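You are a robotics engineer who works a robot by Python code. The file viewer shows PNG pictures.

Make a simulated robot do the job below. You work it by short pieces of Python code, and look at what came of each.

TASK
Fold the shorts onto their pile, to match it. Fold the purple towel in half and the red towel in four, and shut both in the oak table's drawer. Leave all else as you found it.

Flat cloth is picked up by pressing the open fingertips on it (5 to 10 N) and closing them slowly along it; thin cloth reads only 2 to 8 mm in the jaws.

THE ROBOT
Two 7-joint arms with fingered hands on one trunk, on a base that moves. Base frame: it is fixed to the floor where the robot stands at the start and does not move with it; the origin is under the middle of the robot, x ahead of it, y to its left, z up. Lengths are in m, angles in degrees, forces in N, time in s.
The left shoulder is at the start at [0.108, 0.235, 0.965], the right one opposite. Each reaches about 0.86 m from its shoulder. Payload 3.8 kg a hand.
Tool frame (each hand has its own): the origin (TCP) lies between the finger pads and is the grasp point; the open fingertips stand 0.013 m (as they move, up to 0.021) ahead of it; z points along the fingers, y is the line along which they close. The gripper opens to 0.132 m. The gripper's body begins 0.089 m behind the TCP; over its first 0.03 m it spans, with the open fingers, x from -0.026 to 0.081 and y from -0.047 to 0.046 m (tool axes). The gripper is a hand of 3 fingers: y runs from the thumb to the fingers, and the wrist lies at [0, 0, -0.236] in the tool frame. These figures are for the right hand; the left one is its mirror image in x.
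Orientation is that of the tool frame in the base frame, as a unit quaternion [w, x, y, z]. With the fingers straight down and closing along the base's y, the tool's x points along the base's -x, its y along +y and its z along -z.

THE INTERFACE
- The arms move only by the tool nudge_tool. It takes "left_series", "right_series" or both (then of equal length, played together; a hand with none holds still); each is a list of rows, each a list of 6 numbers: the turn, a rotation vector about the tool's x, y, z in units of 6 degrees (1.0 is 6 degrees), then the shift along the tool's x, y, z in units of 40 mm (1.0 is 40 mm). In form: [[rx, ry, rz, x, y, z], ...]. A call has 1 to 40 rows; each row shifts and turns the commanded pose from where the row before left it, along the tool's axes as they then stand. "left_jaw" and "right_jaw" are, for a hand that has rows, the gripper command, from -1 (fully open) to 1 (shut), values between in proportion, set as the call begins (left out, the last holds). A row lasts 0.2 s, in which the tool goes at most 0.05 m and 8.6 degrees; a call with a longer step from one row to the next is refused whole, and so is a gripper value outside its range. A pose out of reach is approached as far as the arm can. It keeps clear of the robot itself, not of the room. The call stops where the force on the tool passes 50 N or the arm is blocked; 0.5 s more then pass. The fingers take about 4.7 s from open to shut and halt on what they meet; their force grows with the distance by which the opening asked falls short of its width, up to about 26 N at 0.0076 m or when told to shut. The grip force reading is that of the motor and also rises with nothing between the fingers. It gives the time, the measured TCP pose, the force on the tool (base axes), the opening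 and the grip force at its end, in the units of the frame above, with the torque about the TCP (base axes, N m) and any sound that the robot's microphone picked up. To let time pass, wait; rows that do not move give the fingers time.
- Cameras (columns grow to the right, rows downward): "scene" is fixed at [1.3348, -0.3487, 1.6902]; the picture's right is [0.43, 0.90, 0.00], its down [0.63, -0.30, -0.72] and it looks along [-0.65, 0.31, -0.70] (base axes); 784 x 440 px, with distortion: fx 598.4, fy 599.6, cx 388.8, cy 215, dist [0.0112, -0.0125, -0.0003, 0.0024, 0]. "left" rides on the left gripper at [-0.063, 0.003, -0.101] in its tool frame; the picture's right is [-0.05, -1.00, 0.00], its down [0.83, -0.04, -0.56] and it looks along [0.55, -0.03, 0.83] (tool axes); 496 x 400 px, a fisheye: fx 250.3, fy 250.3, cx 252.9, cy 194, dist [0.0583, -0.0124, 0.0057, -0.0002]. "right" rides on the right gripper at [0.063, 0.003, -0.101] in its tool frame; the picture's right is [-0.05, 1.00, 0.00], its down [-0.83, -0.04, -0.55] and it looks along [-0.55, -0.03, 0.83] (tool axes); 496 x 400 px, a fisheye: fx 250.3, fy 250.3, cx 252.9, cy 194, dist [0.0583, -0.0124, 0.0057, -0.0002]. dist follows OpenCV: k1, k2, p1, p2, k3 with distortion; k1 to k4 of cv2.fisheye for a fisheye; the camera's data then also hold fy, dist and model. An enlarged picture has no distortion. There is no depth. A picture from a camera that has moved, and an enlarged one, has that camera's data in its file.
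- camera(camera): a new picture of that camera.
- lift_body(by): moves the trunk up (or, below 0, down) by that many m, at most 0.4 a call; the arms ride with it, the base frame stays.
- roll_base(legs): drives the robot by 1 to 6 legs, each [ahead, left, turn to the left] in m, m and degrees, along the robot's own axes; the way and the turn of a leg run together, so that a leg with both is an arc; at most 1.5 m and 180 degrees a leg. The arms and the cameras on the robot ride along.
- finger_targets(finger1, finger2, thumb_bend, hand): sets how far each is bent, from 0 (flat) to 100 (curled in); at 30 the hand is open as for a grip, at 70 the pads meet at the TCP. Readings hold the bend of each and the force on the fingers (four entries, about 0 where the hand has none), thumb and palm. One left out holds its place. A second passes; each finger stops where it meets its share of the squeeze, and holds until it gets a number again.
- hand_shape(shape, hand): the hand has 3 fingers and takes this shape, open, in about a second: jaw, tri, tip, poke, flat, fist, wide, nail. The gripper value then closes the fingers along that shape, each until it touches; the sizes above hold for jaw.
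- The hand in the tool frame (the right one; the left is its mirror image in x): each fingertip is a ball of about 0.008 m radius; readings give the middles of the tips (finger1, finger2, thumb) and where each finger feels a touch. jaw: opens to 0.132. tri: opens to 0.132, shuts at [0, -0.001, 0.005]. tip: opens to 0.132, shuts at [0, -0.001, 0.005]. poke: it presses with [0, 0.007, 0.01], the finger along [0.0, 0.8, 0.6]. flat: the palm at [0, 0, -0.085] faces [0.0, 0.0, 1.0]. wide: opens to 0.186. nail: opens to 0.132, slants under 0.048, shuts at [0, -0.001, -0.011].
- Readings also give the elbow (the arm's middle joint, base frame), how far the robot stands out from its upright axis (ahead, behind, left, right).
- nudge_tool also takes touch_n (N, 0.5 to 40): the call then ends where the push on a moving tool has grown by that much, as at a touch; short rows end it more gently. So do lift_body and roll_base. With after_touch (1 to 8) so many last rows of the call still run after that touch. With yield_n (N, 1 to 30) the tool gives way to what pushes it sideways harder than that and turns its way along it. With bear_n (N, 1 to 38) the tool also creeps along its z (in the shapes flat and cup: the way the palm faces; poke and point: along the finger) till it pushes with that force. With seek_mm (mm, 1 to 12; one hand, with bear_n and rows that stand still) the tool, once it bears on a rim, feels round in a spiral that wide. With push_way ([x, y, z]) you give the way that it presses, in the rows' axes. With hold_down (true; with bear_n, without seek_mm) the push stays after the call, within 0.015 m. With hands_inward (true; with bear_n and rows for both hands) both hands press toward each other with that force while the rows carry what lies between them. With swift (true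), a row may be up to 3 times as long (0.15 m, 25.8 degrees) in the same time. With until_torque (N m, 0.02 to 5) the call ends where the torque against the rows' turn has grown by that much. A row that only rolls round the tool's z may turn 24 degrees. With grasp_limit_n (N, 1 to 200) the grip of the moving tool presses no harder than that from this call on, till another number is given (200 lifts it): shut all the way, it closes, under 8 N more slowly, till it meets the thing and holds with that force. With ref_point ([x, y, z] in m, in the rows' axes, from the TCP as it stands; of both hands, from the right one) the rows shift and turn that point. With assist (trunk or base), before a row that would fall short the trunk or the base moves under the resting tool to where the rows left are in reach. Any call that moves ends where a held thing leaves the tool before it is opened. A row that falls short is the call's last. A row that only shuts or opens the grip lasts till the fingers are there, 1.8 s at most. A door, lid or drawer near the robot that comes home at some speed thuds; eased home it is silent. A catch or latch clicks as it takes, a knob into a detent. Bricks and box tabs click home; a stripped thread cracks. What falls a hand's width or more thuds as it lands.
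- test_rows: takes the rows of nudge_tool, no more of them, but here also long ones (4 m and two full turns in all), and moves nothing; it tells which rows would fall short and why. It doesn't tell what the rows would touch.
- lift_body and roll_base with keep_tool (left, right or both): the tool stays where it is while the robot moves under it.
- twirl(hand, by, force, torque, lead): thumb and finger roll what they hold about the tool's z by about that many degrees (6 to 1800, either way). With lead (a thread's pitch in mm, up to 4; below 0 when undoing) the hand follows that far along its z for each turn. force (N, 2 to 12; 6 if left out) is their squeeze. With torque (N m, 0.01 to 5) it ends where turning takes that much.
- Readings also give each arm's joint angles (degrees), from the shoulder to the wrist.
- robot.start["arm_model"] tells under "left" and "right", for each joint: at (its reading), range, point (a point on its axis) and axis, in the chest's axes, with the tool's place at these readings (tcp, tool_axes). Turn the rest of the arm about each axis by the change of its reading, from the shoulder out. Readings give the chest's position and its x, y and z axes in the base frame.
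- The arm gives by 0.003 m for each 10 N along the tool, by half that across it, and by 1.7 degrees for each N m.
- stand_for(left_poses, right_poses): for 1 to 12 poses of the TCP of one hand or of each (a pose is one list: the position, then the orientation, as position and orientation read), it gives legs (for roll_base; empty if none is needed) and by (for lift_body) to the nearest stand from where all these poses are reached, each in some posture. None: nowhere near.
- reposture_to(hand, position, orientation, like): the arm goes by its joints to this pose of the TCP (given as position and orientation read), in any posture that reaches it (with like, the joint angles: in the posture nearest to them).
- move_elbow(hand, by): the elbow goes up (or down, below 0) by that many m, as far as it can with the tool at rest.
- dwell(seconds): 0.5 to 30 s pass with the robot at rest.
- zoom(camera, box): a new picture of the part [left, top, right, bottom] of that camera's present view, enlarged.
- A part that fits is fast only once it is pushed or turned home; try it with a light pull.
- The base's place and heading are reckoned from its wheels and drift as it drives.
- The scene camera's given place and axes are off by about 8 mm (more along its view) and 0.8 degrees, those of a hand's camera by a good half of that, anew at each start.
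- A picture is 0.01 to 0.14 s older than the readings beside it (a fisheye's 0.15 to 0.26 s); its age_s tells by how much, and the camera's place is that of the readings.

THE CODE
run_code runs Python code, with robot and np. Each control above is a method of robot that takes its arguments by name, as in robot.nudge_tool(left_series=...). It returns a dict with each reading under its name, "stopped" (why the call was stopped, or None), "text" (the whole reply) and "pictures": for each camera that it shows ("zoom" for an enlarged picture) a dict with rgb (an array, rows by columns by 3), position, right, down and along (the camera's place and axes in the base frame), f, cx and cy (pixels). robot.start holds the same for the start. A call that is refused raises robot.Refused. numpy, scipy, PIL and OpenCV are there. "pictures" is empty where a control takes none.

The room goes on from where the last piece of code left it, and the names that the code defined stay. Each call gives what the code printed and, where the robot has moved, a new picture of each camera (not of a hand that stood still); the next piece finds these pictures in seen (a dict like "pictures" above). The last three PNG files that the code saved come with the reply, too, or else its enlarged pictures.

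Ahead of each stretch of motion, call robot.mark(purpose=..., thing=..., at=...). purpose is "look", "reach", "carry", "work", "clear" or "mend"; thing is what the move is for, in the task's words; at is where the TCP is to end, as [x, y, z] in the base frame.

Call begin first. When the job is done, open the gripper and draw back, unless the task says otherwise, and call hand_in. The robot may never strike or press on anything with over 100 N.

Request:
begin()

```text
The code runs in /workdir/runs/start0.
time: 0.0
left_position: [0.4722, 0.2753, 0.8197]
left_orientation: [-0.001, -0.002, 1.0, -0.001]
left_wrist_force: [0.0, 0.0, 0.0]
left_ft_torque: [0.0, 0.0, 0.0]
left_grip_width: 0.1319
left_grasp_force: 0.0
left_shape: jaw
left_bend: [30.0, 30.0, 30.0]
left_finger forces: [0.1, 0.0, 0.2, 0.0, 0.0, 0.0]
left_fingertips: [[-0.0121, 0.074, 0.0053], [0.0127, 0.0739, 0.0054], [-0.0004, -0.0747, 0.0046]]
left_joint angles: [107.1, 88.3, -55.8, 116.3, -77.8, 97.3, -33.9]
left_elbow: [0.2841, 0.5028, 1.0121]
right_position: [0.3611, -0.0974, 0.8567]
right_orientation: [0.004, 0.001, 1.0, 0.001]
right_wrist_force: [0.0, 0.0, 0.0]
right_ft_torque: [0.0, 0.0, 0.0]
right_grip_width: 0.1319
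right_grasp_force: 0.0
right_shape: jaw
right_bend: [30.0, 30.0, 30.0]
right_finger forces: [0.0, 0.0, 0.0, 0.0, 0.1, 0.0]
right_fingertips: [[0.0112, 0.0741, 0.0042], [-0.012, 0.0744, 0.0049], [0.0004, -0.0752, 0.0042]]
right_joint angles: [128.3, 63.7, -61.8, 131.5, 111.7, -96.7, 9.5]
right_elbow: [0.3808, -0.3919, 1.047]
trunk travel left (down, up): [-0.262, 0.22]
robot x, y, heading: [-0.0008, -0.0, -0.1]
stands out: [0.56, 0.3, 0.57, 0.46]
chest position: [0.0614, -0.0001, 0.9664]
chest axes: [[0.8223, 0.0, -0.5691], [0.0, 1.0, 0.0], [0.5691, 0.0, 0.8223]]
at 0 s; pictures: scene, right, left
```

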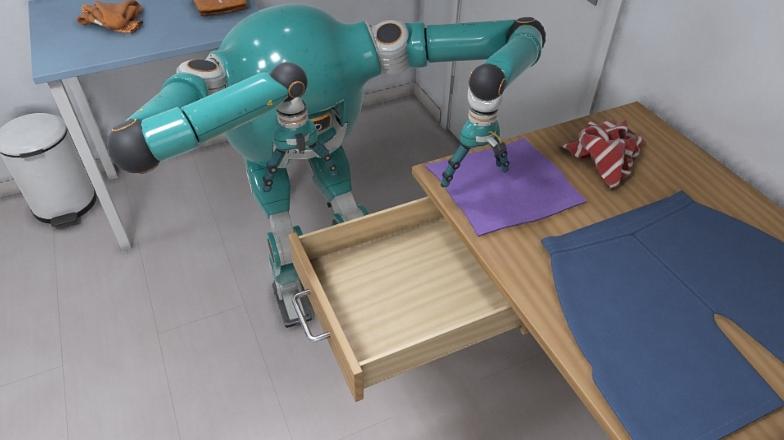

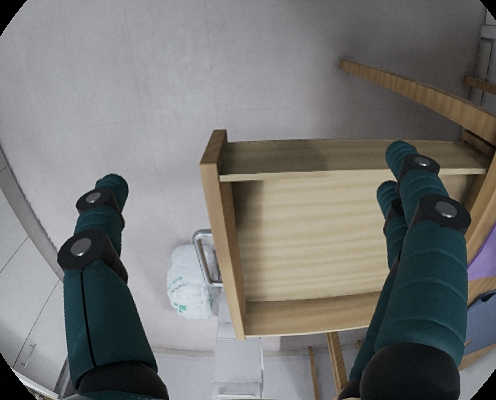

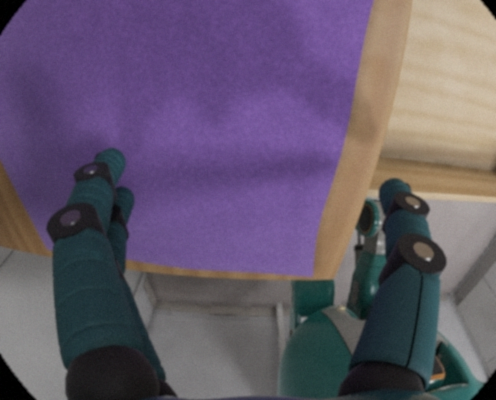

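```python
import numpy as np, cv2
from PIL import Image
S=robot.start
print(S.keys())
for k,v in S['pictures'].items():
    print(k,{a:(b if a!='rgb' else b.shape) for a,b in v.items()})
print(S['arm_model'])
im=S['pictures']['scene']['rgb']
Image.fromarray(im).resize((1568,880),Image.LANCZOS).save('s.png')
z=robot.zoom(camera='scene',box=[0,0,300,168]); Image.fromarray(z['pictures']['zoom']['rgb']).save('z1.png')
z=robot.zoom(camera='scene',box=[400,80,784,300]); Image.fromarray(z['pictures']['zoom']['rgb']).save('z2.png')
print({a:(b if a!='rgb' else b.shape) for a,b in z['pictures']['zoom'].items()})
```

```text
dict_keys(['stopped', 'text', 'time', 'left_position', 'left_orientation', 'left_wrist_force', 'left_ft_torque', 'left_grip_width', 'left_grasp_force', 'left_shape', 'left_bend', 'left_finger forces', 'left_fingertips', 'left_joint angles', 'left_elbow', 'right_position', 'right_orientation', 'right_wrist_force', 'right_ft_torque', 'right_grip_width', 'right_grasp_force', 'right_shape', 'right_bend', 'right_finger forces', 'right_fingertips', 'right_joint angles', 'right_elbow', 'trunk travel left (down, up)', 'robot x, y, heading', 'stands out', 'chest position', 'chest axes', 'pictures', 'arm_model'])
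scene {'position': array([ 1.3348, -0.3487,  1.6902]), 'right': array([0.426 , 0.9047, 0.    ]), 'down': array([ 0.6303, -0.2968, -0.7174]), 'along': array([-0.649 ,  0.3056, -0.6967]), 'f': 598.4, 'cx': 388.8, 'cy': 215.0, 'fy': 599.6, 'dist': array([ 0.0112, -0.0125, -0.0003,  0.0024,  0.    ]), 'model': 'radial', 'age_s': 0.116, 'rgb': (440, 784, 3)}
right {'position': array([ 0.297 , -0.0939,  0.957 ]), 'right': array([0.0531, 0.9986, 0.0015]), 'down': array([ 0.827 , -0.0449,  0.5604]), 'along': array([ 0.5596, -0.0285, -0.8283]), 'f': 250.3, 'cx': 252.9, 'cy': 194.0, 'fy': 250.3, 'dist': array([ 0.0583, -0.0124,  0.0057, -0.0002]), 'model': 'fisheye', 'age_s': 0.22, 'rgb': (400, 496, 3)}
left {'position': array([0.5358, 0.278 , 0.9198]), 'right': array([ 0.0553, -0.9985,  0.0019]), 'down': array([-0.8282, -0.0449,  0.5586]), 'along': array([-0.5577, -0.0324, -0.8295]), 'f': 250.3, 'cx': 252.9, 'cy': 194.0, 'fy': 250.3, 'dist': array([ 0.0583, -0.0124,  0.0057, -0.0002]), 'model': 'fisheye', 'age_s': 0.223, 'rgb': (400, 496, 3)}
{'left': {'at': [107.1, 88.28, -55.81, 116.31, -77.81, 97.29, -33.95], 'range': [[-66.0, 170.0], [-23.0, 147.0], [-147.0, 147.0], [2.0, 144.0], [-164.0, 164.0], [-115.0, 115.0], [-172.0, 172.0]], 'point': [[0.02, 0.1739, 0.0], [0.0395, 0.2351, 0.0252], [0.0695, 0.3198, 0.0611], [0.1566, 0.5031, 0.164], [0.2091, 0.4419, 0.2226], [0.287, 0.2757, 0.3079], [0.3182, 0.2756, 0.2627]], 'axis': [[0.0, -0.9553, -0.2955], [-0.294, -0.2825, 0.9131], [-0.3097, -0.8756, -0.3706], [0.7513, 0.0135, -0.6598], [-0.3851, 0.8209, -0.4218], [0.6824, 0.5609, 0.4686], [-0.5674, 0.0023, 0.8235]], 'slides': [False, False, False, False, False, False, False], 'tcp': [0.4211, 0.2752, 0.1133], 'tool_axes': [[-0.8235, -0.003, -0.5674], [-0.0012, 1.0, -0.0036], [0.5674,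 -0.0023, -0.8235]]}, 'right': {'at': [128.25, 63.73, -61.77, 131.53, 111.73, -96.74, 9.53], 'range': [[-66.0, 170.0], [-23.0, 147.0], [-147.0, 147.0], [2.0, 144.0], [-164.0, 164.0], [-115.0, 115.0], [-172.0, 172.0]], 'point': [[0.02, -0.1739, 0.0], [0.036, -0.2332, 0.0316], [0.0883, -0.2881, 0.0916], [0.2164, -0.3923, 0.2483], [0.2133, -0.2958, 0.2732], [0.1725, -0.0976, 0.2737], [0.2042, -0.0975, 0.2288]], 'axis': [[0.0, -0.9553, 0.2955], [0.6191, -0.2321, -0.7502], [0.5402, -0.5676, 0.6213], [-0.8151, -0.1691, 0.5541], [-0.2013, 0.9795, 0.0028], [0.8064, 0.1641, 0.5682], [0.5759, 0.0009, -0.8175]], 'slides': [False, False, False, False, False, False, False], 'tcp': [0.3086, -0.0974, 0.0805], 'tool_axes': [[-0.8175, 0.0015, -0.5759], [0.0007, 1.0, 0.0016], [0.5759, 0.0009, -0.8175]]}}
{'position': array([ 1.3348, -0.3487,  1.6902]), 'right': array([0.426 , 0.9047, 0.    ]), 'down': array([ 0.6303, -0.2968, -0.7174]), 'along': array([-0.649 ,  0.3056, -0.6967]), 'f': 1209.5, 'cx': -15.8, 'cy': 272.0, 'age_s': 0.116, 'rgb': (443, 784, 3)}
at 0 s; pictures: s.png, z1.png, z2.png
```

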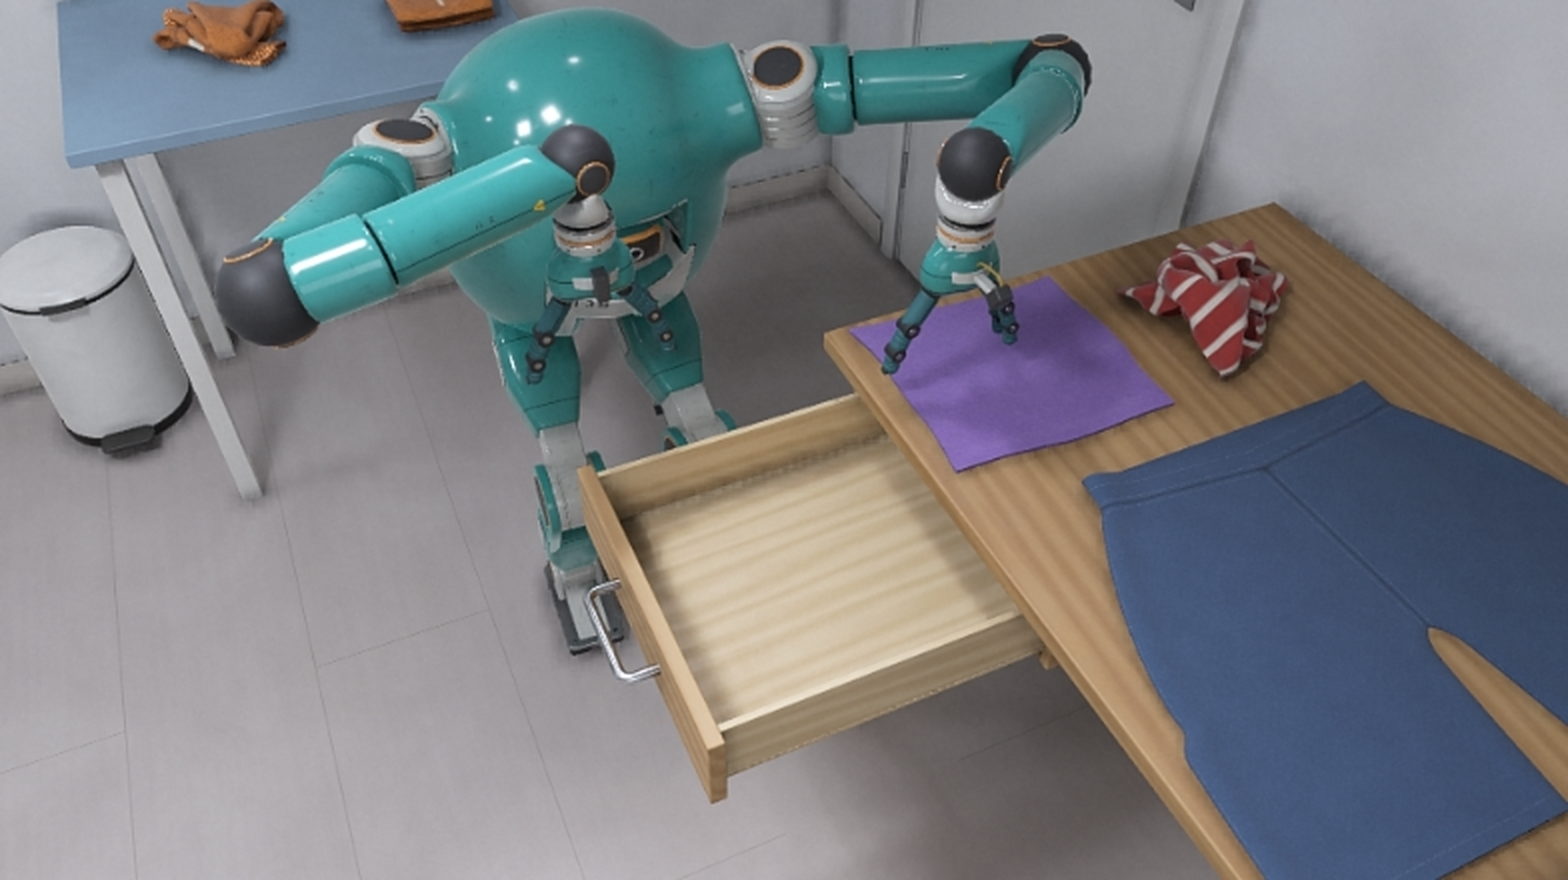

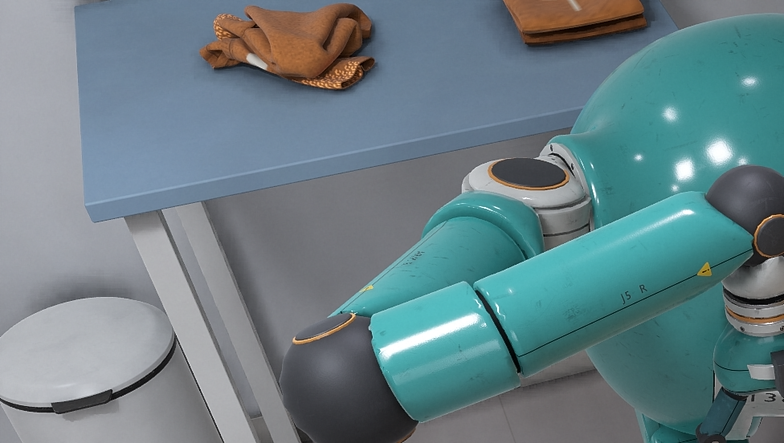

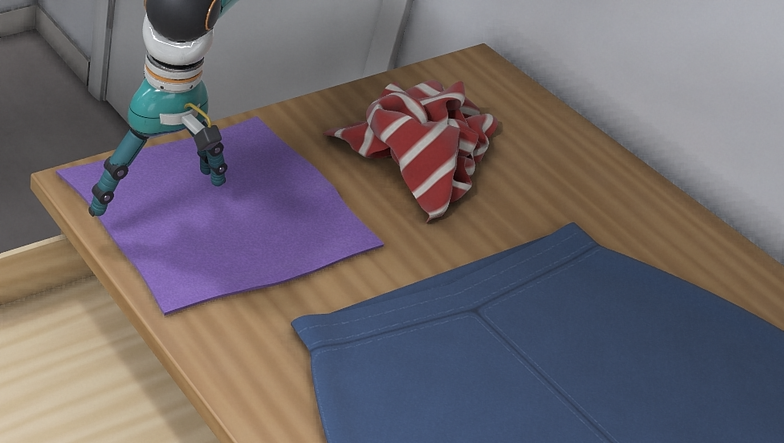

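```python
from scipy.spatial.transform import Rotation as Rot
def ray(c,uv):
    uv=np.array(uv,float).reshape(-1,1,2)
    K=np.array([[c['f'],0,c['cx']],[0,c.get('fy',c['f']),c['cy']],[0,0,1]])
    if c.get('model')=='fisheye':
        x=(uv[:,0,0]-c['cx'])/c['f']; y=(uv[:,0,1]-c['cy'])/c['fy']
        rd=np.hypot(x,y); th=rd.copy(); k=c['dist']
        for i in range(20):
            f=th*(1+k[0]*th**2+k[1]*th**4+k[2]*th**6+k[3]*th**8)-rd
            df=1+3*k[0]*th**2+5*k[1]*th**4+7*k[2]*th**6+9*k[3]*th**8
            th-=f/df
        s=np.sin(th)/np.maximum(rd,1e-9)
        d=np.c_[x*s,y*s,np.cos(th)]
    else:
        p=cv2.undistortPoints(uv,K,np.array(c.get('dist',np.zeros(5)),float))[:,0]
        d=np.c_[p,np.ones(len(p))]
    M=np.array([c['right'],c['down'],c['along']])
    d=d@M
    return d/np.linalg.norm(d,axis=1,keepdims=True)
def onz(c,uv,z):
    d=ray(c,uv); o=np.array(c['position']); t=(z-o[2])/d[:,2]
    return o+d*t[:,None]
def proj(c,P):
    P=np.array(P,float).reshape(-1,3)
    M=np.array([c['right'],c['down'],c['along']]); q=(P-c['position'])@M.T
    if c.get('model')=='fisheye':
        r=np.hypot(q[:,0],q[:,1]); th=np.arctan2(r,q[:,2]); k=c['dist']
        rd=th*(1+k[0]*th**2+k[1]*th**4+k[2]*th**6+k[3]*th**8)
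        x=q[:,0]/np.maximum(r,1e-9)*rd; y=q[:,1]/np.maximum(r,1e-9)*rd
        bad=th>1.45
    else:
        x=q[:,0]/q[:,2]; y=q[:,1]/q[:,2]; k=c.get('dist',np.zeros(5)); r2=x*x+y*y
        g=1+k[0]*r2+k[1]*r2**2+k[4]*r2**3
        x,y=x*g+2*k[2]*x*y+k[3]*(r2+2*x*x), y*g+k[2]*(r2+2*y*y)+2*k[3]*x*y
        bad=(q[:,2]<=0)|(r2>1.5)
    uv=np.c_[x*c['f']+c['cx'],y*c.get('fy',c['f'])+c['cy']]
    uv[bad]=-1e4
    return uv
def tri(*obs):
    A=np.zeros((3,3));b=np.zeros(3);L=[]
    for c,uv in obs:
        d=ray(c,uv)[0];o=np.array(c['position']);Pm=np.eye(3)-np.outer(d,d);A+=Pm;b+=Pm@o;L.append((o,Pm))
    p=np.linalg.solve(A,b)
    return p.round(4),[round(float(np.linalg.norm(Pm@(p-o))),4) for o,Pm in L]
def ortho(c,z,x0,x1,y0,y1,res=0.001,name=None,grid=0.05,pts=None):
    # picture: columns = +x to the right, rows = +y upward
    xs=np.arange(x0,x1,res); ys=np.arange(y1,y0,-res)
    X,Y=np.meshgrid(xs,ys); uv=proj(c,np.c_[X.ravel(),Y.ravel(),np.full(X.size,z)]).astype(np.float32)
    im=cv2.remap(np.ascontiguousarray(c['rgb']),uv[:,0].reshape(X.shape),uv[:,1].reshape(X.shape),cv2.INTER_CUBIC)
    if grid:
        ov=im.copy()
        for x in np.arange(np.ceil(x0/grid)*grid,x1,grid):
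            u=int(round((x-x0)/res)); cv2.line(ov,(u,0),(u,im.shape[0]),(255,255,255),1)
        for y in np.arange(np.ceil(y0/grid)*grid,y1,grid):
            v=int(round((y1-y)/res)); cv2.line(ov,(0,v),(im.shape[1],v),(255,255,255),1)
        im=cv2.addWeighted(ov,0.25,im,0.75,0)
        for x in np.arange(np.ceil(x0/grid)*grid,x1,grid):
            u=int(round((x-x0)/res)); cv2.putText(im,'%.2f'%x,(u-15,12),0,0.4,(255,255,0),1)
        for y in np.arange(np.ceil(y0/grid)*grid,y1,grid):
            v=int(round((y1-y)/res)); cv2.putText(im,'%.2f'%y,(0,v+4),0,0.4,(255,255,0),1)
    if pts is not None:
        for p in pts: cv2.circle(im,(int(round((p[0]-x0)/res)),int(round((y1-p[1])/res))),3,(0,255,0),-1)
    if name: Image.fromarray(im).save(name)
    return im
def big(c,name,s=2.5):
    im=c['rgb']; Image.fromarray(im).resize((int(im.shape[1]*s),int(im.shape[0]*s)),Image.LANCZOS).save(name)
P0=S['pictures']
print(tri((P0['scene'],(412,166.5)),(P0['left'],(334,279))))
print(tri((P0['scene'],(424,164)),(P0['left'],(313,276))))
print('drawer front near top',tri((P0['scene'],(289,235)),(P0['right'],(200,164))))
print('drawer front far top',tri((P0['scene'],(355,375)),(P0['right'],(237,339))))
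big(P0['right'],'r.png');big(P0['left'],'l.png')
z=robot.zoom(camera='right',box=[300,230,496,400]); Image.fromarray(z['pictures']['zoom']['rgb']).save('z1.png')
```

```text
(array([0.3372, 0.1825, 0.7649]), [0.0052, 0.0052])
(array([0.3491, 0.209 , 0.771 ]), [0.0041, 0.0041])
drawer front near top (array([ 0.4078, -0.1549,  0.7338]), [0.0019, 0.0019])
drawer front far top (array([ 0.7954, -0.1569,  0.7408]), [0.0045, 0.0045])
at 0 s; pictures: r.png, l.png, z1.png
```

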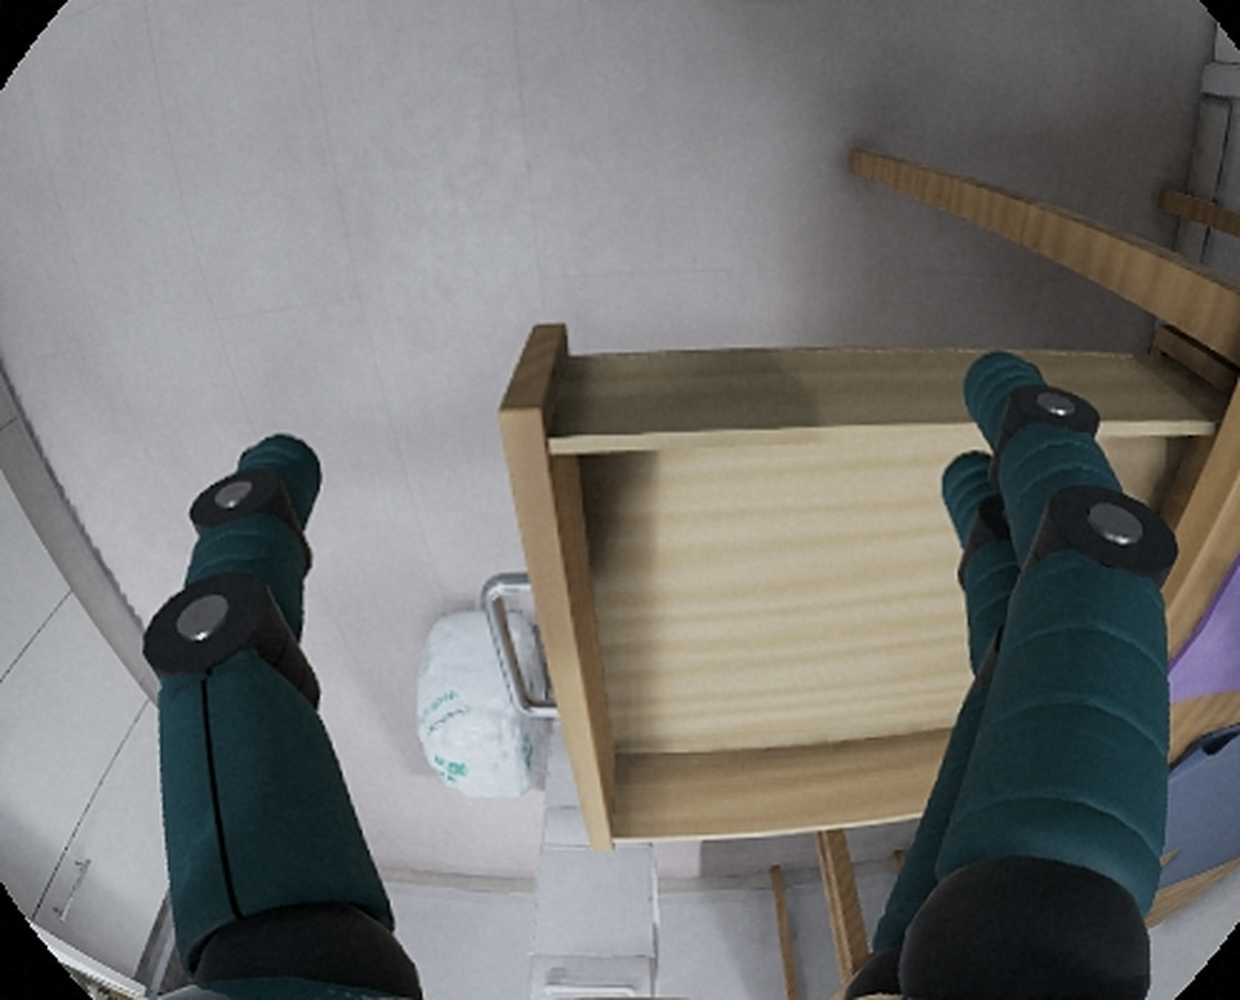

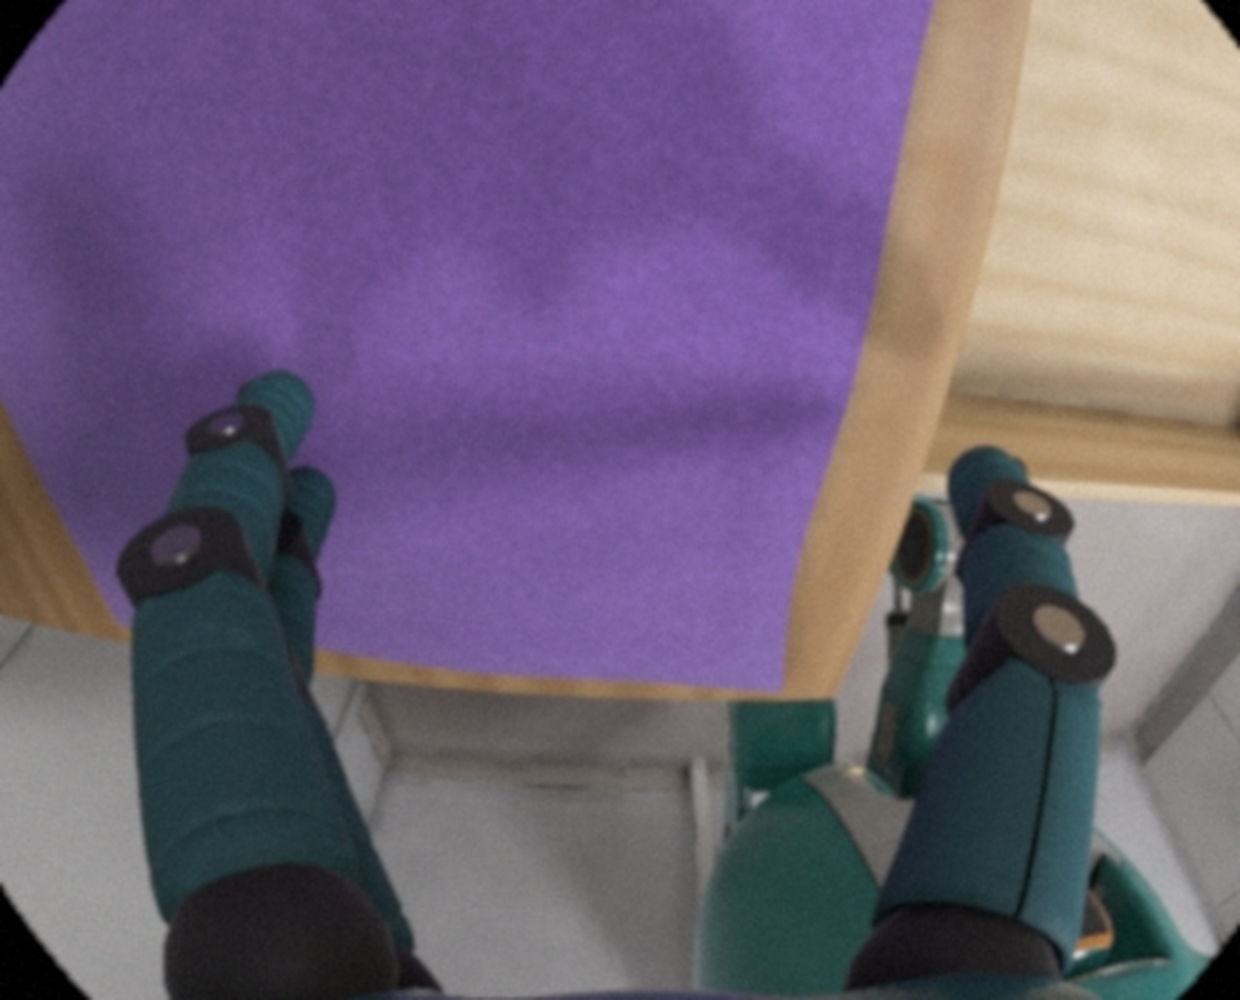

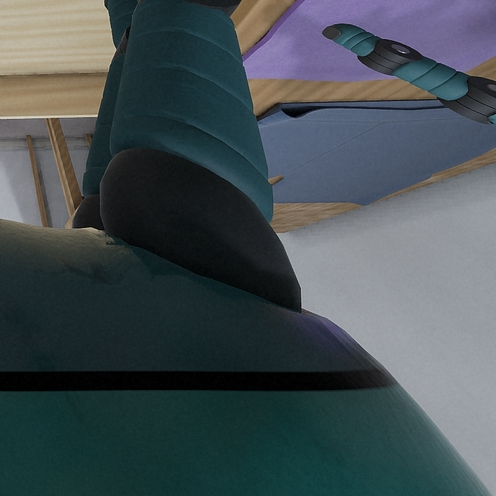

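```python
z=robot.zoom(camera='scene',box=[60,0,170,50]); Image.fromarray(z['pictures']['zoom']['rgb']).save('z1.png')
z=robot.zoom(camera='scene',box=[170,0,280,50]); Image.fromarray(z['pictures']['zoom']['rgb']).save('z2.png')
z=robot.zoom(camera='right',box=[440,280,496,380]); Image.fromarray(z['pictures']['zoom']['rgb']).save('z3.png')
```

```text
at 0 s; pictures: z1.png, z2.png, z3.png
```

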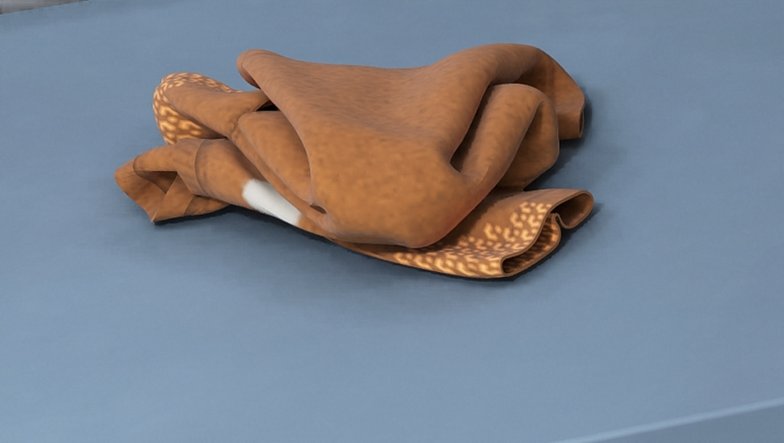

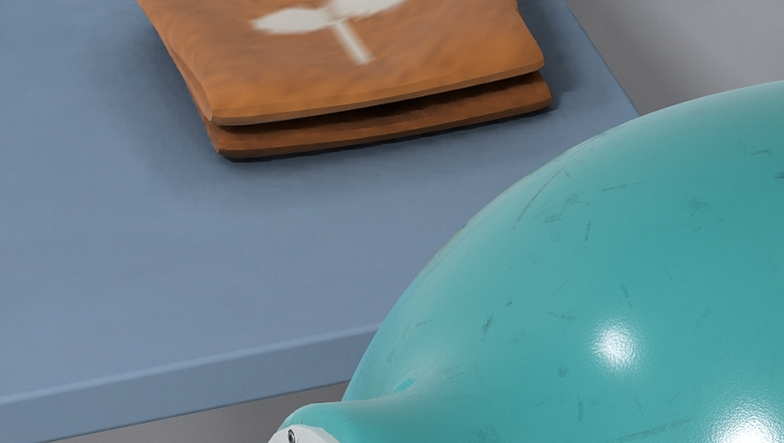

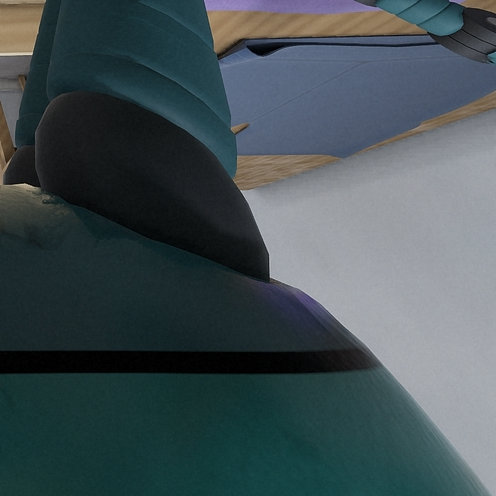

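```python
ZT=0.766
ortho(P0['scene'],ZT,0.25,1.55,-0.25,1.0,0.001,'o.png',grid=0.1)
z=robot.zoom(camera='scene',box=[520,180,784,440]); Image.fromarray(z['pictures']['zoom']['rgb']).save('z2.png')
z=robot.zoom(camera='scene',box=[550,105,660,200]); Image.fromarray(z['pictures']['zoom']['rgb']).save('z3.png')
```

```text
at 0 s; pictures: o.png, z2.png, z3.png
```

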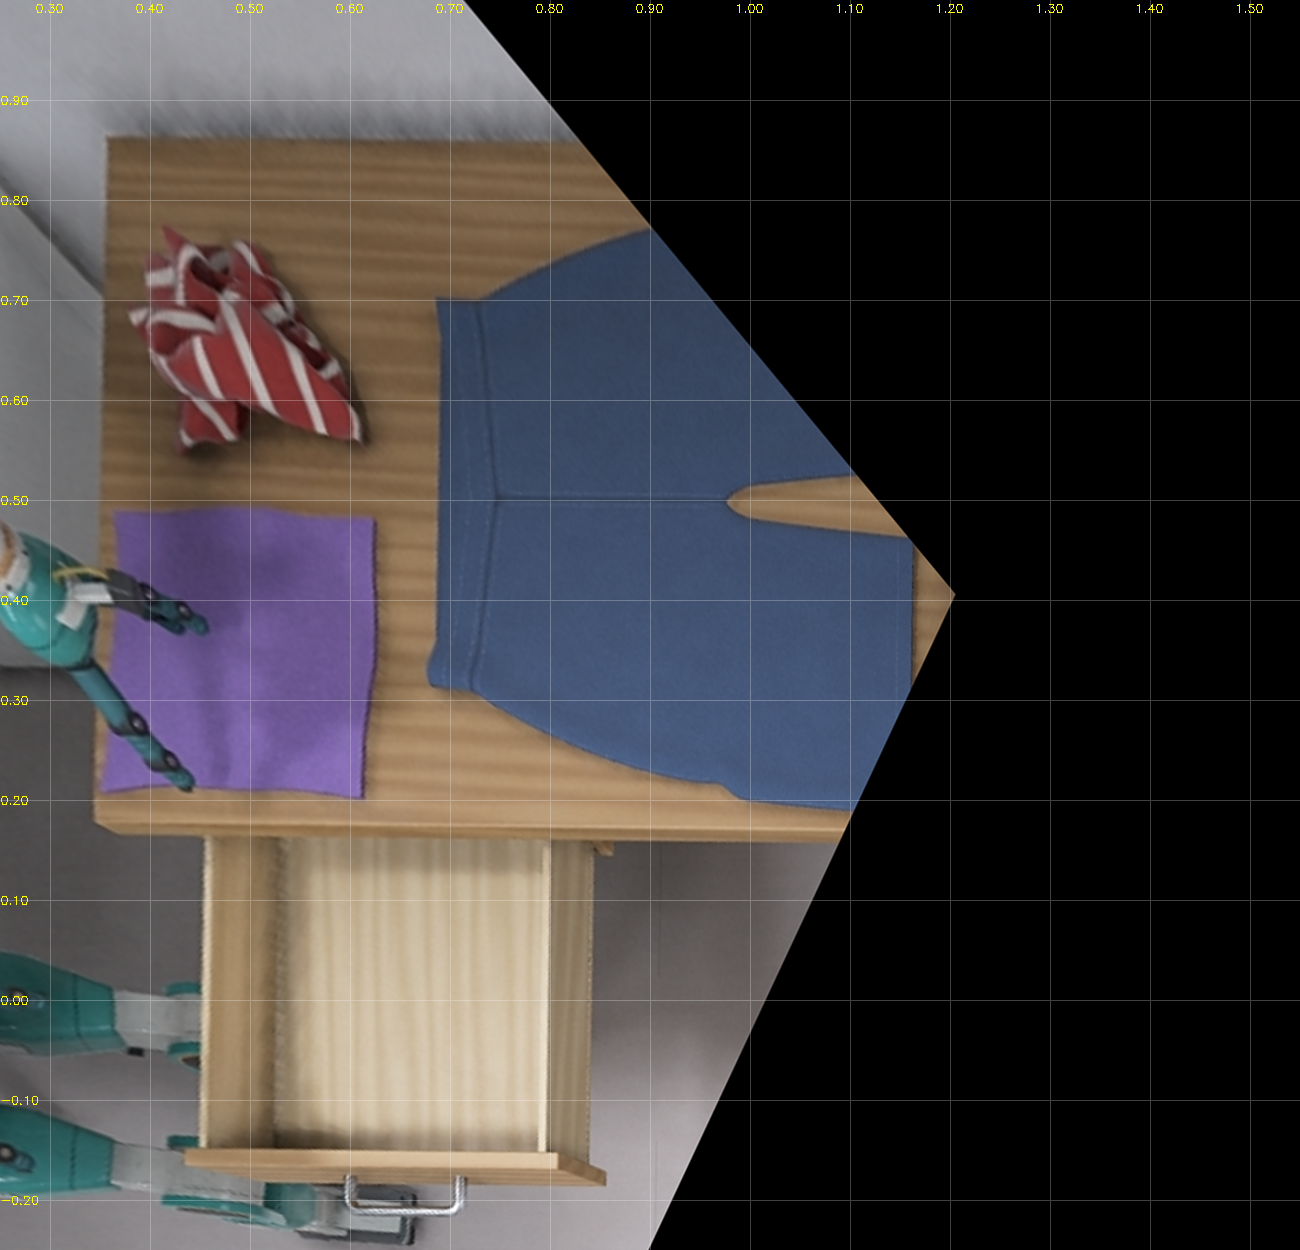

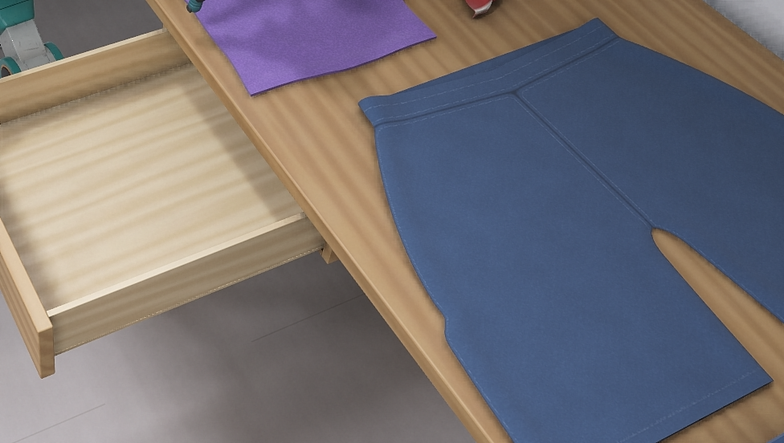

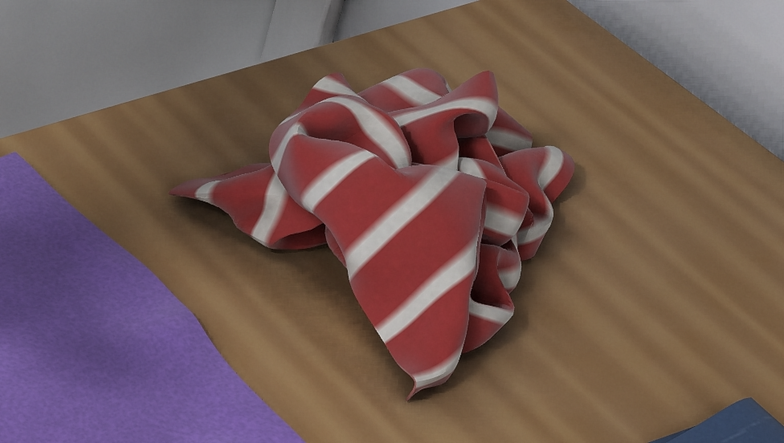

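```python
z=robot.zoom(camera='scene',box=[724,400,784,440]); Image.fromarray(z['pictures']['zoom']['rgb']).save('z1.png')
z=robot.zoom(camera='right',box=[300,330,400,400]); Image.fromarray(z['pictures']['zoom']['rgb']).save('z2.png')
z=robot.zoom(camera='right',box=[180,300,380,400]); Image.fromarray(z['pictures']['zoom']['rgb']).save('z3.png')
c=P0['right']
print('floor pts', onz(c,[(341,63),(465,79)],0), onz(c,[(190,243),(190,318),(215,300),(170,290)],0))
print(onz(c,[(218,335),(260,340),(310,347),(180,350),(20,180),(60,280)],0))
c=P0['scene']
print(onz(c,[(126,249),(112,178),(65,222),(415,97),(440,125)],0))
print(onz(c,[(35,80),(215,47)],0.75))
```

```text
floor pts [[0.37378323 0.23169582 0.        ]
 [0.37827447 0.84742467 0.        ]] [[ 1.24951815e+00 -4.89310076e-01 -1.11022302e-16]
 [ 2.10930753e+00 -6.91525833e-01  1.11022302e-16]
 [ 1.82664434e+00 -4.40392751e-01  0.00000000e+00]
 [ 1.71103152e+00 -7.40395341e-01  0.00000000e+00]]
[[ 2.42380424e+00 -5.13389612e-01  0.00000000e+00]
 [ 2.54281116e+00 -1.47506842e-01  1.11022302e-16]
 [ 2.80391291e+00  3.41340724e-01 -1.11022302e-16]
 [ 2.85657324e+00 -9.87150651e-01  0.00000000e+00]
 [ 7.70622771e-01 -1.48567549e+00  0.00000000e+00]
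 [ 1.70713578e+00 -1.74942232e+00  0.00000000e+00]]
[[-0.5001046  -0.59891425  0.        ]
 [-0.95832798 -0.59530957  0.        ]
 [-0.7565225  -0.7999697   0.        ]
 [-0.95986339  0.87858128  0.        ]
 [-0.69401421  0.87750601  0.        ]]
[[-0.49773381 -0.63588745  0.75      ]
 [-0.46561143 -0.1103671   0.75      ]]
at 0 s; pictures: z1.png, z2.png, z3.png
```

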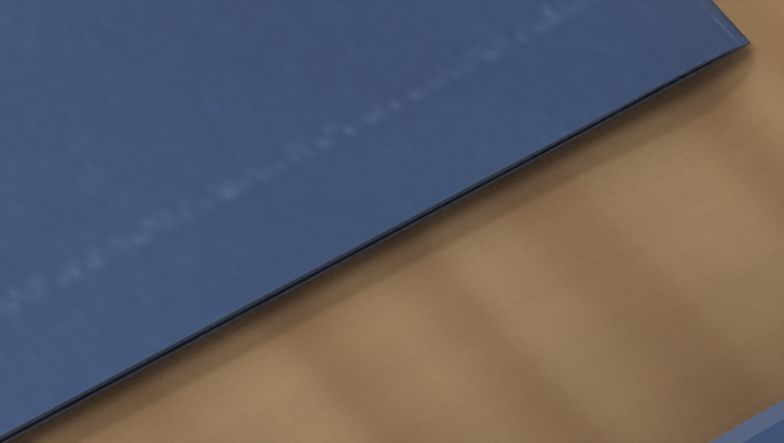

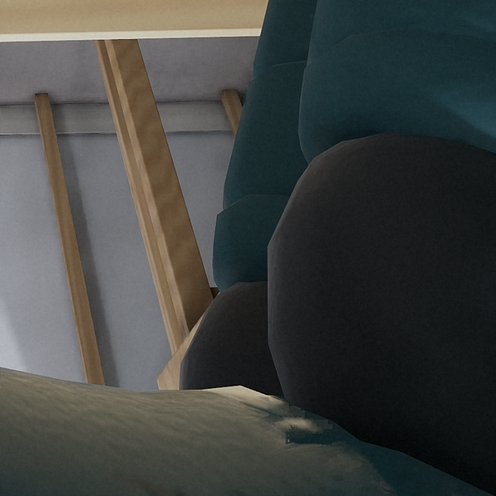

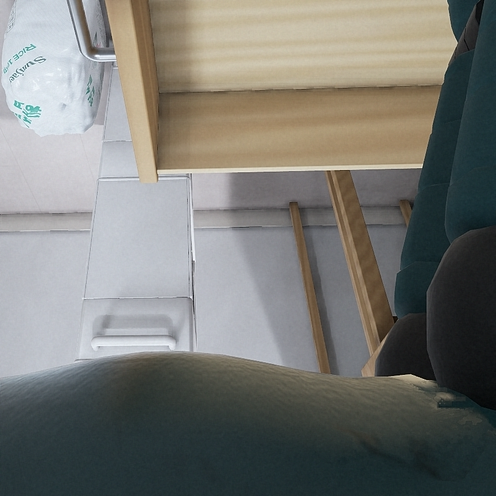

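```python
a=ortho(P0['scene'],0,-1.2,2.6,-1.8,1.0,0.003,'o1.png',grid=0.2)
a=ortho(P0['right'],0,-0.2,3.0,-2.0,1.0,0.003,'o2.png',grid=0.2)
z=robot.zoom(camera='right',box=[150,215,280,400]); Image.fromarray(z['pictures']['zoom']['rgb'][::-1,::-1]).resize((992,992)).save('z3.png');print(z['pictures']['zoom']['rgb'].shape)
```

```text
(496, 496, 3)
at 0 s; pictures: o1.png, o2.png, z3.png
```

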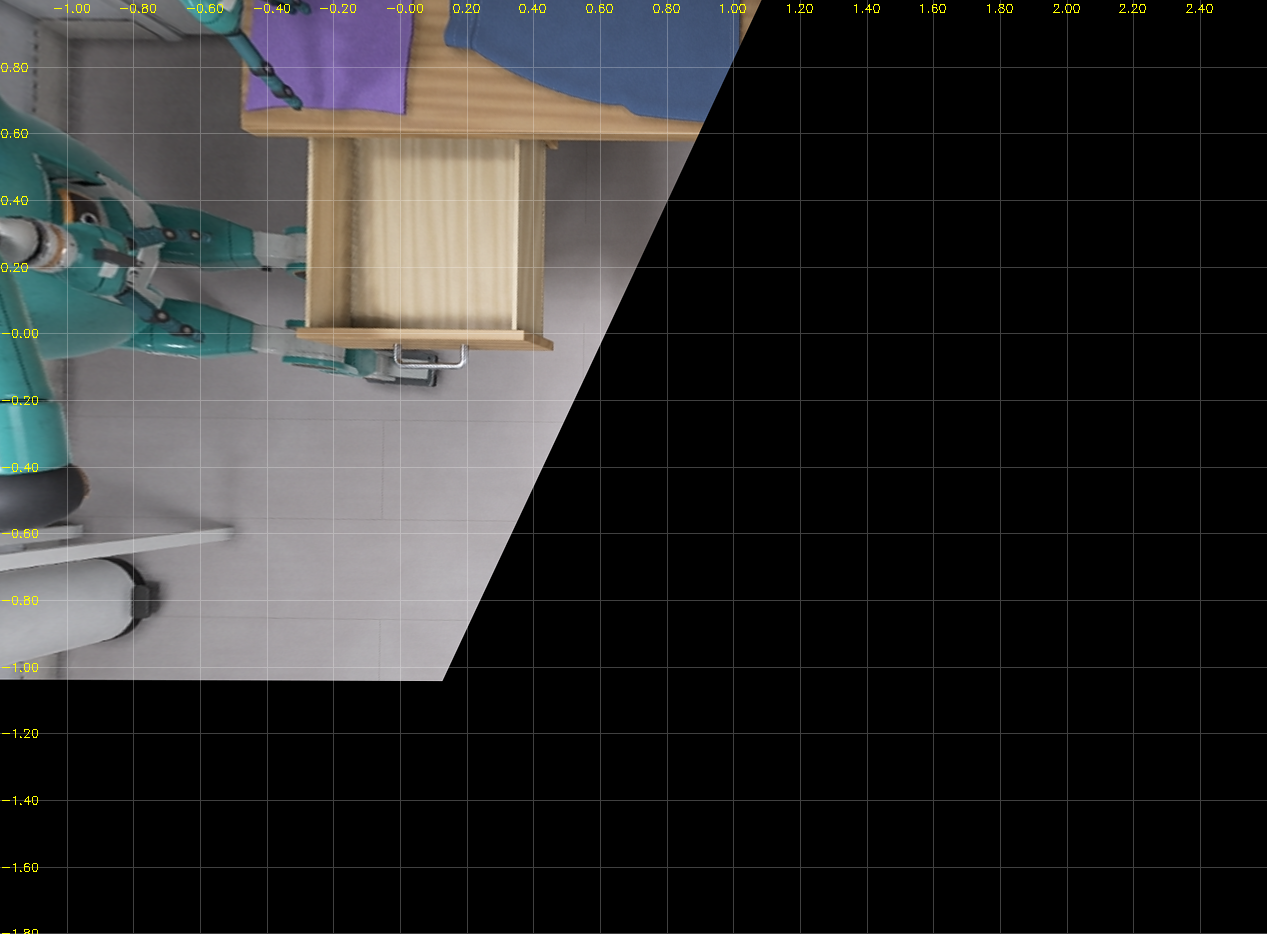

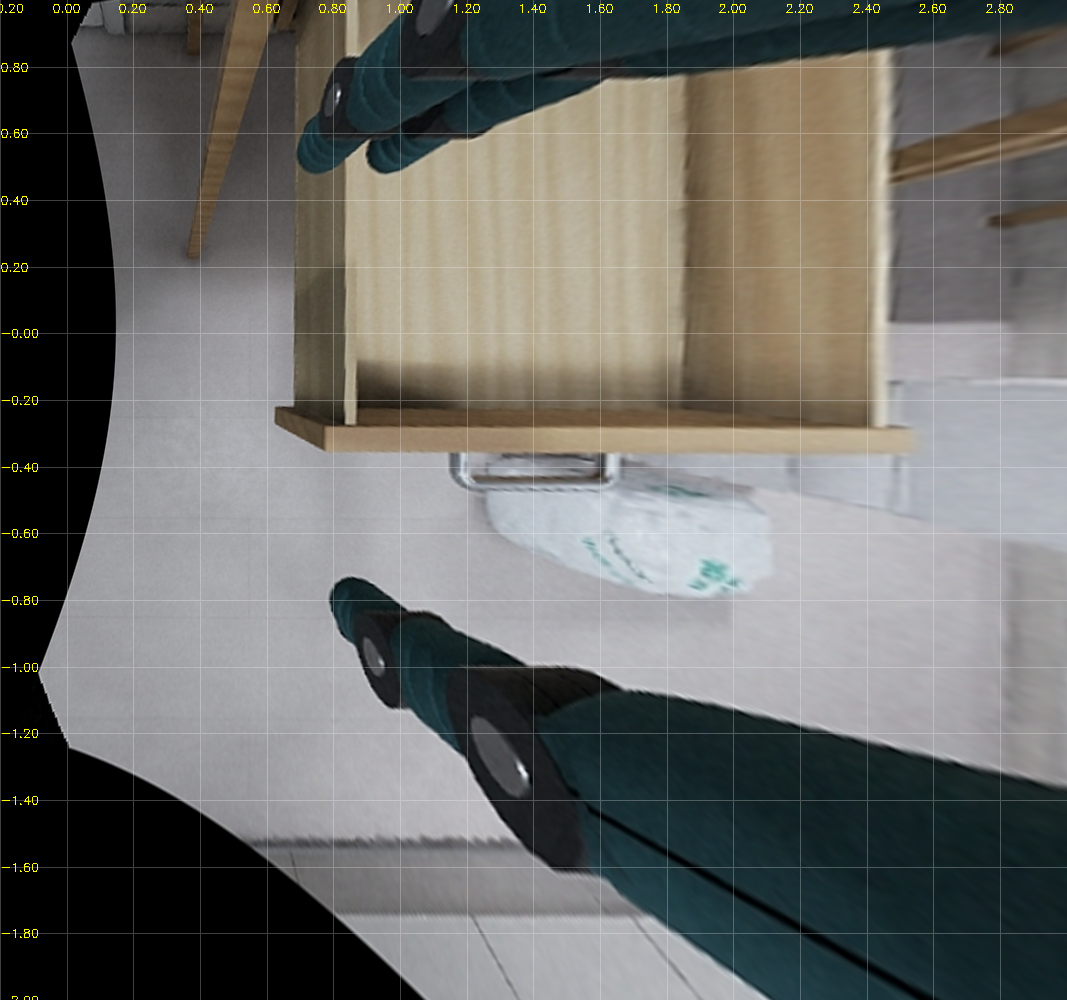

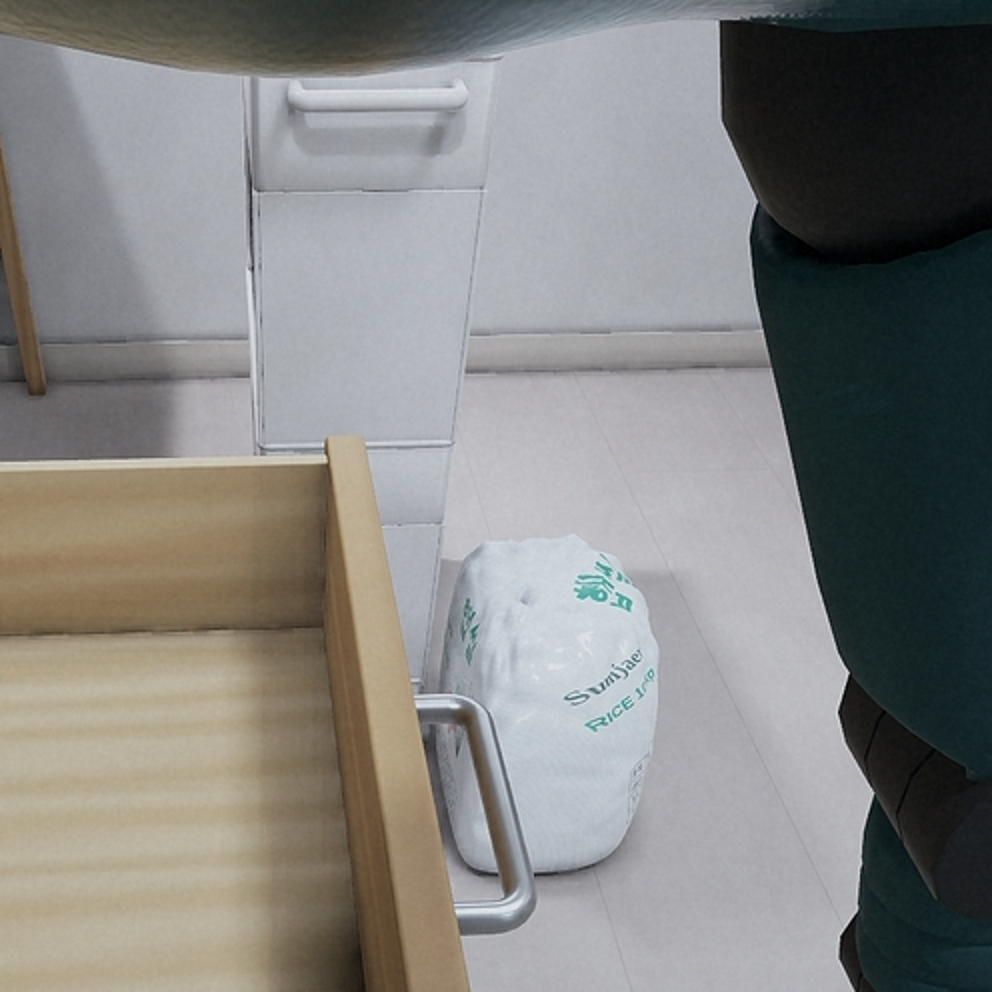

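```python
from scipy.spatial.transform import Slerp
def q2R(q): return Rot.from_quat([q[1],q[2],q[3],q[0]])
def R2q(R):
    q=R.as_quat(); return [float(q[3]),float(q[0]),float(q[1]),float(q[2])]
def down(yaw,tilt=0,tdir=0):
    # fingers down, tool y (thumb->fingers) along azimuth yaw; fingers then leaned by tilt toward azimuth tdir
    a=np.radians(yaw); y=np.array([np.cos(a),np.sin(a),0]); z=np.array([0,0,-1.]); x=np.cross(y,z)
    R=Rot.from_matrix(np.c_[x,y,z])
    b=np.radians(tdir); d=np.array([np.cos(b),np.sin(b),0]); ax=np.cross(z,d)
    return Rot.from_rotvec(ax*np.radians(tilt))*R
for tilt in (0,15,30,45):
  for x in (0.7,0.8,0.9,1.0):
    r=robot.stand_for(left_poses=[[x,0.235,0.775]+R2q(down(90,tilt,0))])
    print(tilt,x,{k:v for k,v in r.items() if k not in('pictures','text','stopped')} if isinstance(r,dict) else r)
print(r)
```

```text
0 0.7 {'legs': [[0.15, 0.0, 0.0]], 'by': 0.0}
0 0.8 {'legs': [[0.225, -0.075, 0.0]], 'by': 0.0}
0 0.9 {'legs': [[0.225, -0.075, 0.0], [0.0, 0.0, -30.0]], 'by': 0.0}
0 1.0 {'legs': [[0.375, -0.15, 0.0], [0.0, 0.0, -30.0]], 'by': 0.1}
15 0.7 {'legs': [[0.075, 0.0, 0.0]], 'by': 0.0}
15 0.8 {'legs': [[0.15, 0.0, 0.0]], 'by': 0.0}
15 0.9 {'legs': [[0.225, -0.075, 0.0], [0.0, 0.0, -15.0]], 'by': 0.0}
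15 1.0 {'legs': [[0.375, -0.15, 0.0]], 'by': 0.1}
30 0.7 {'legs': [], 'by': 0.0}
30 0.8 {'legs': [[0.075, 0.0, 0.0]], 'by': 0.0}
30 0.9 {'legs': [[0.225, -0.075, 0.0]], 'by': 0.0}
30 1.0 {'legs': [[0.225, -0.075, 0.0], [0.0, 0.0, -15.0]], 'by': 0.0}
45 0.7 {'legs': [], 'by': 0.0}
45 0.8 {'legs': [[0.075, 0.0, 0.0]], 'by': 0.0}
45 0.9 {'legs': [[0.15, 0.0, 0.0]], 'by': 0.0}
45 1.0 {'legs': [[0.225, -0.075, 0.0]], 'by': 0.0}
{'stopped': None, 'text': 'legs: [[0.225, -0.075, 0.0]]\nby: 0.0', 'legs': [[0.225, -0.075, 0.0]], 'by': 0.0, 'pictures': {}}
at 0 s; pictures: scene
```

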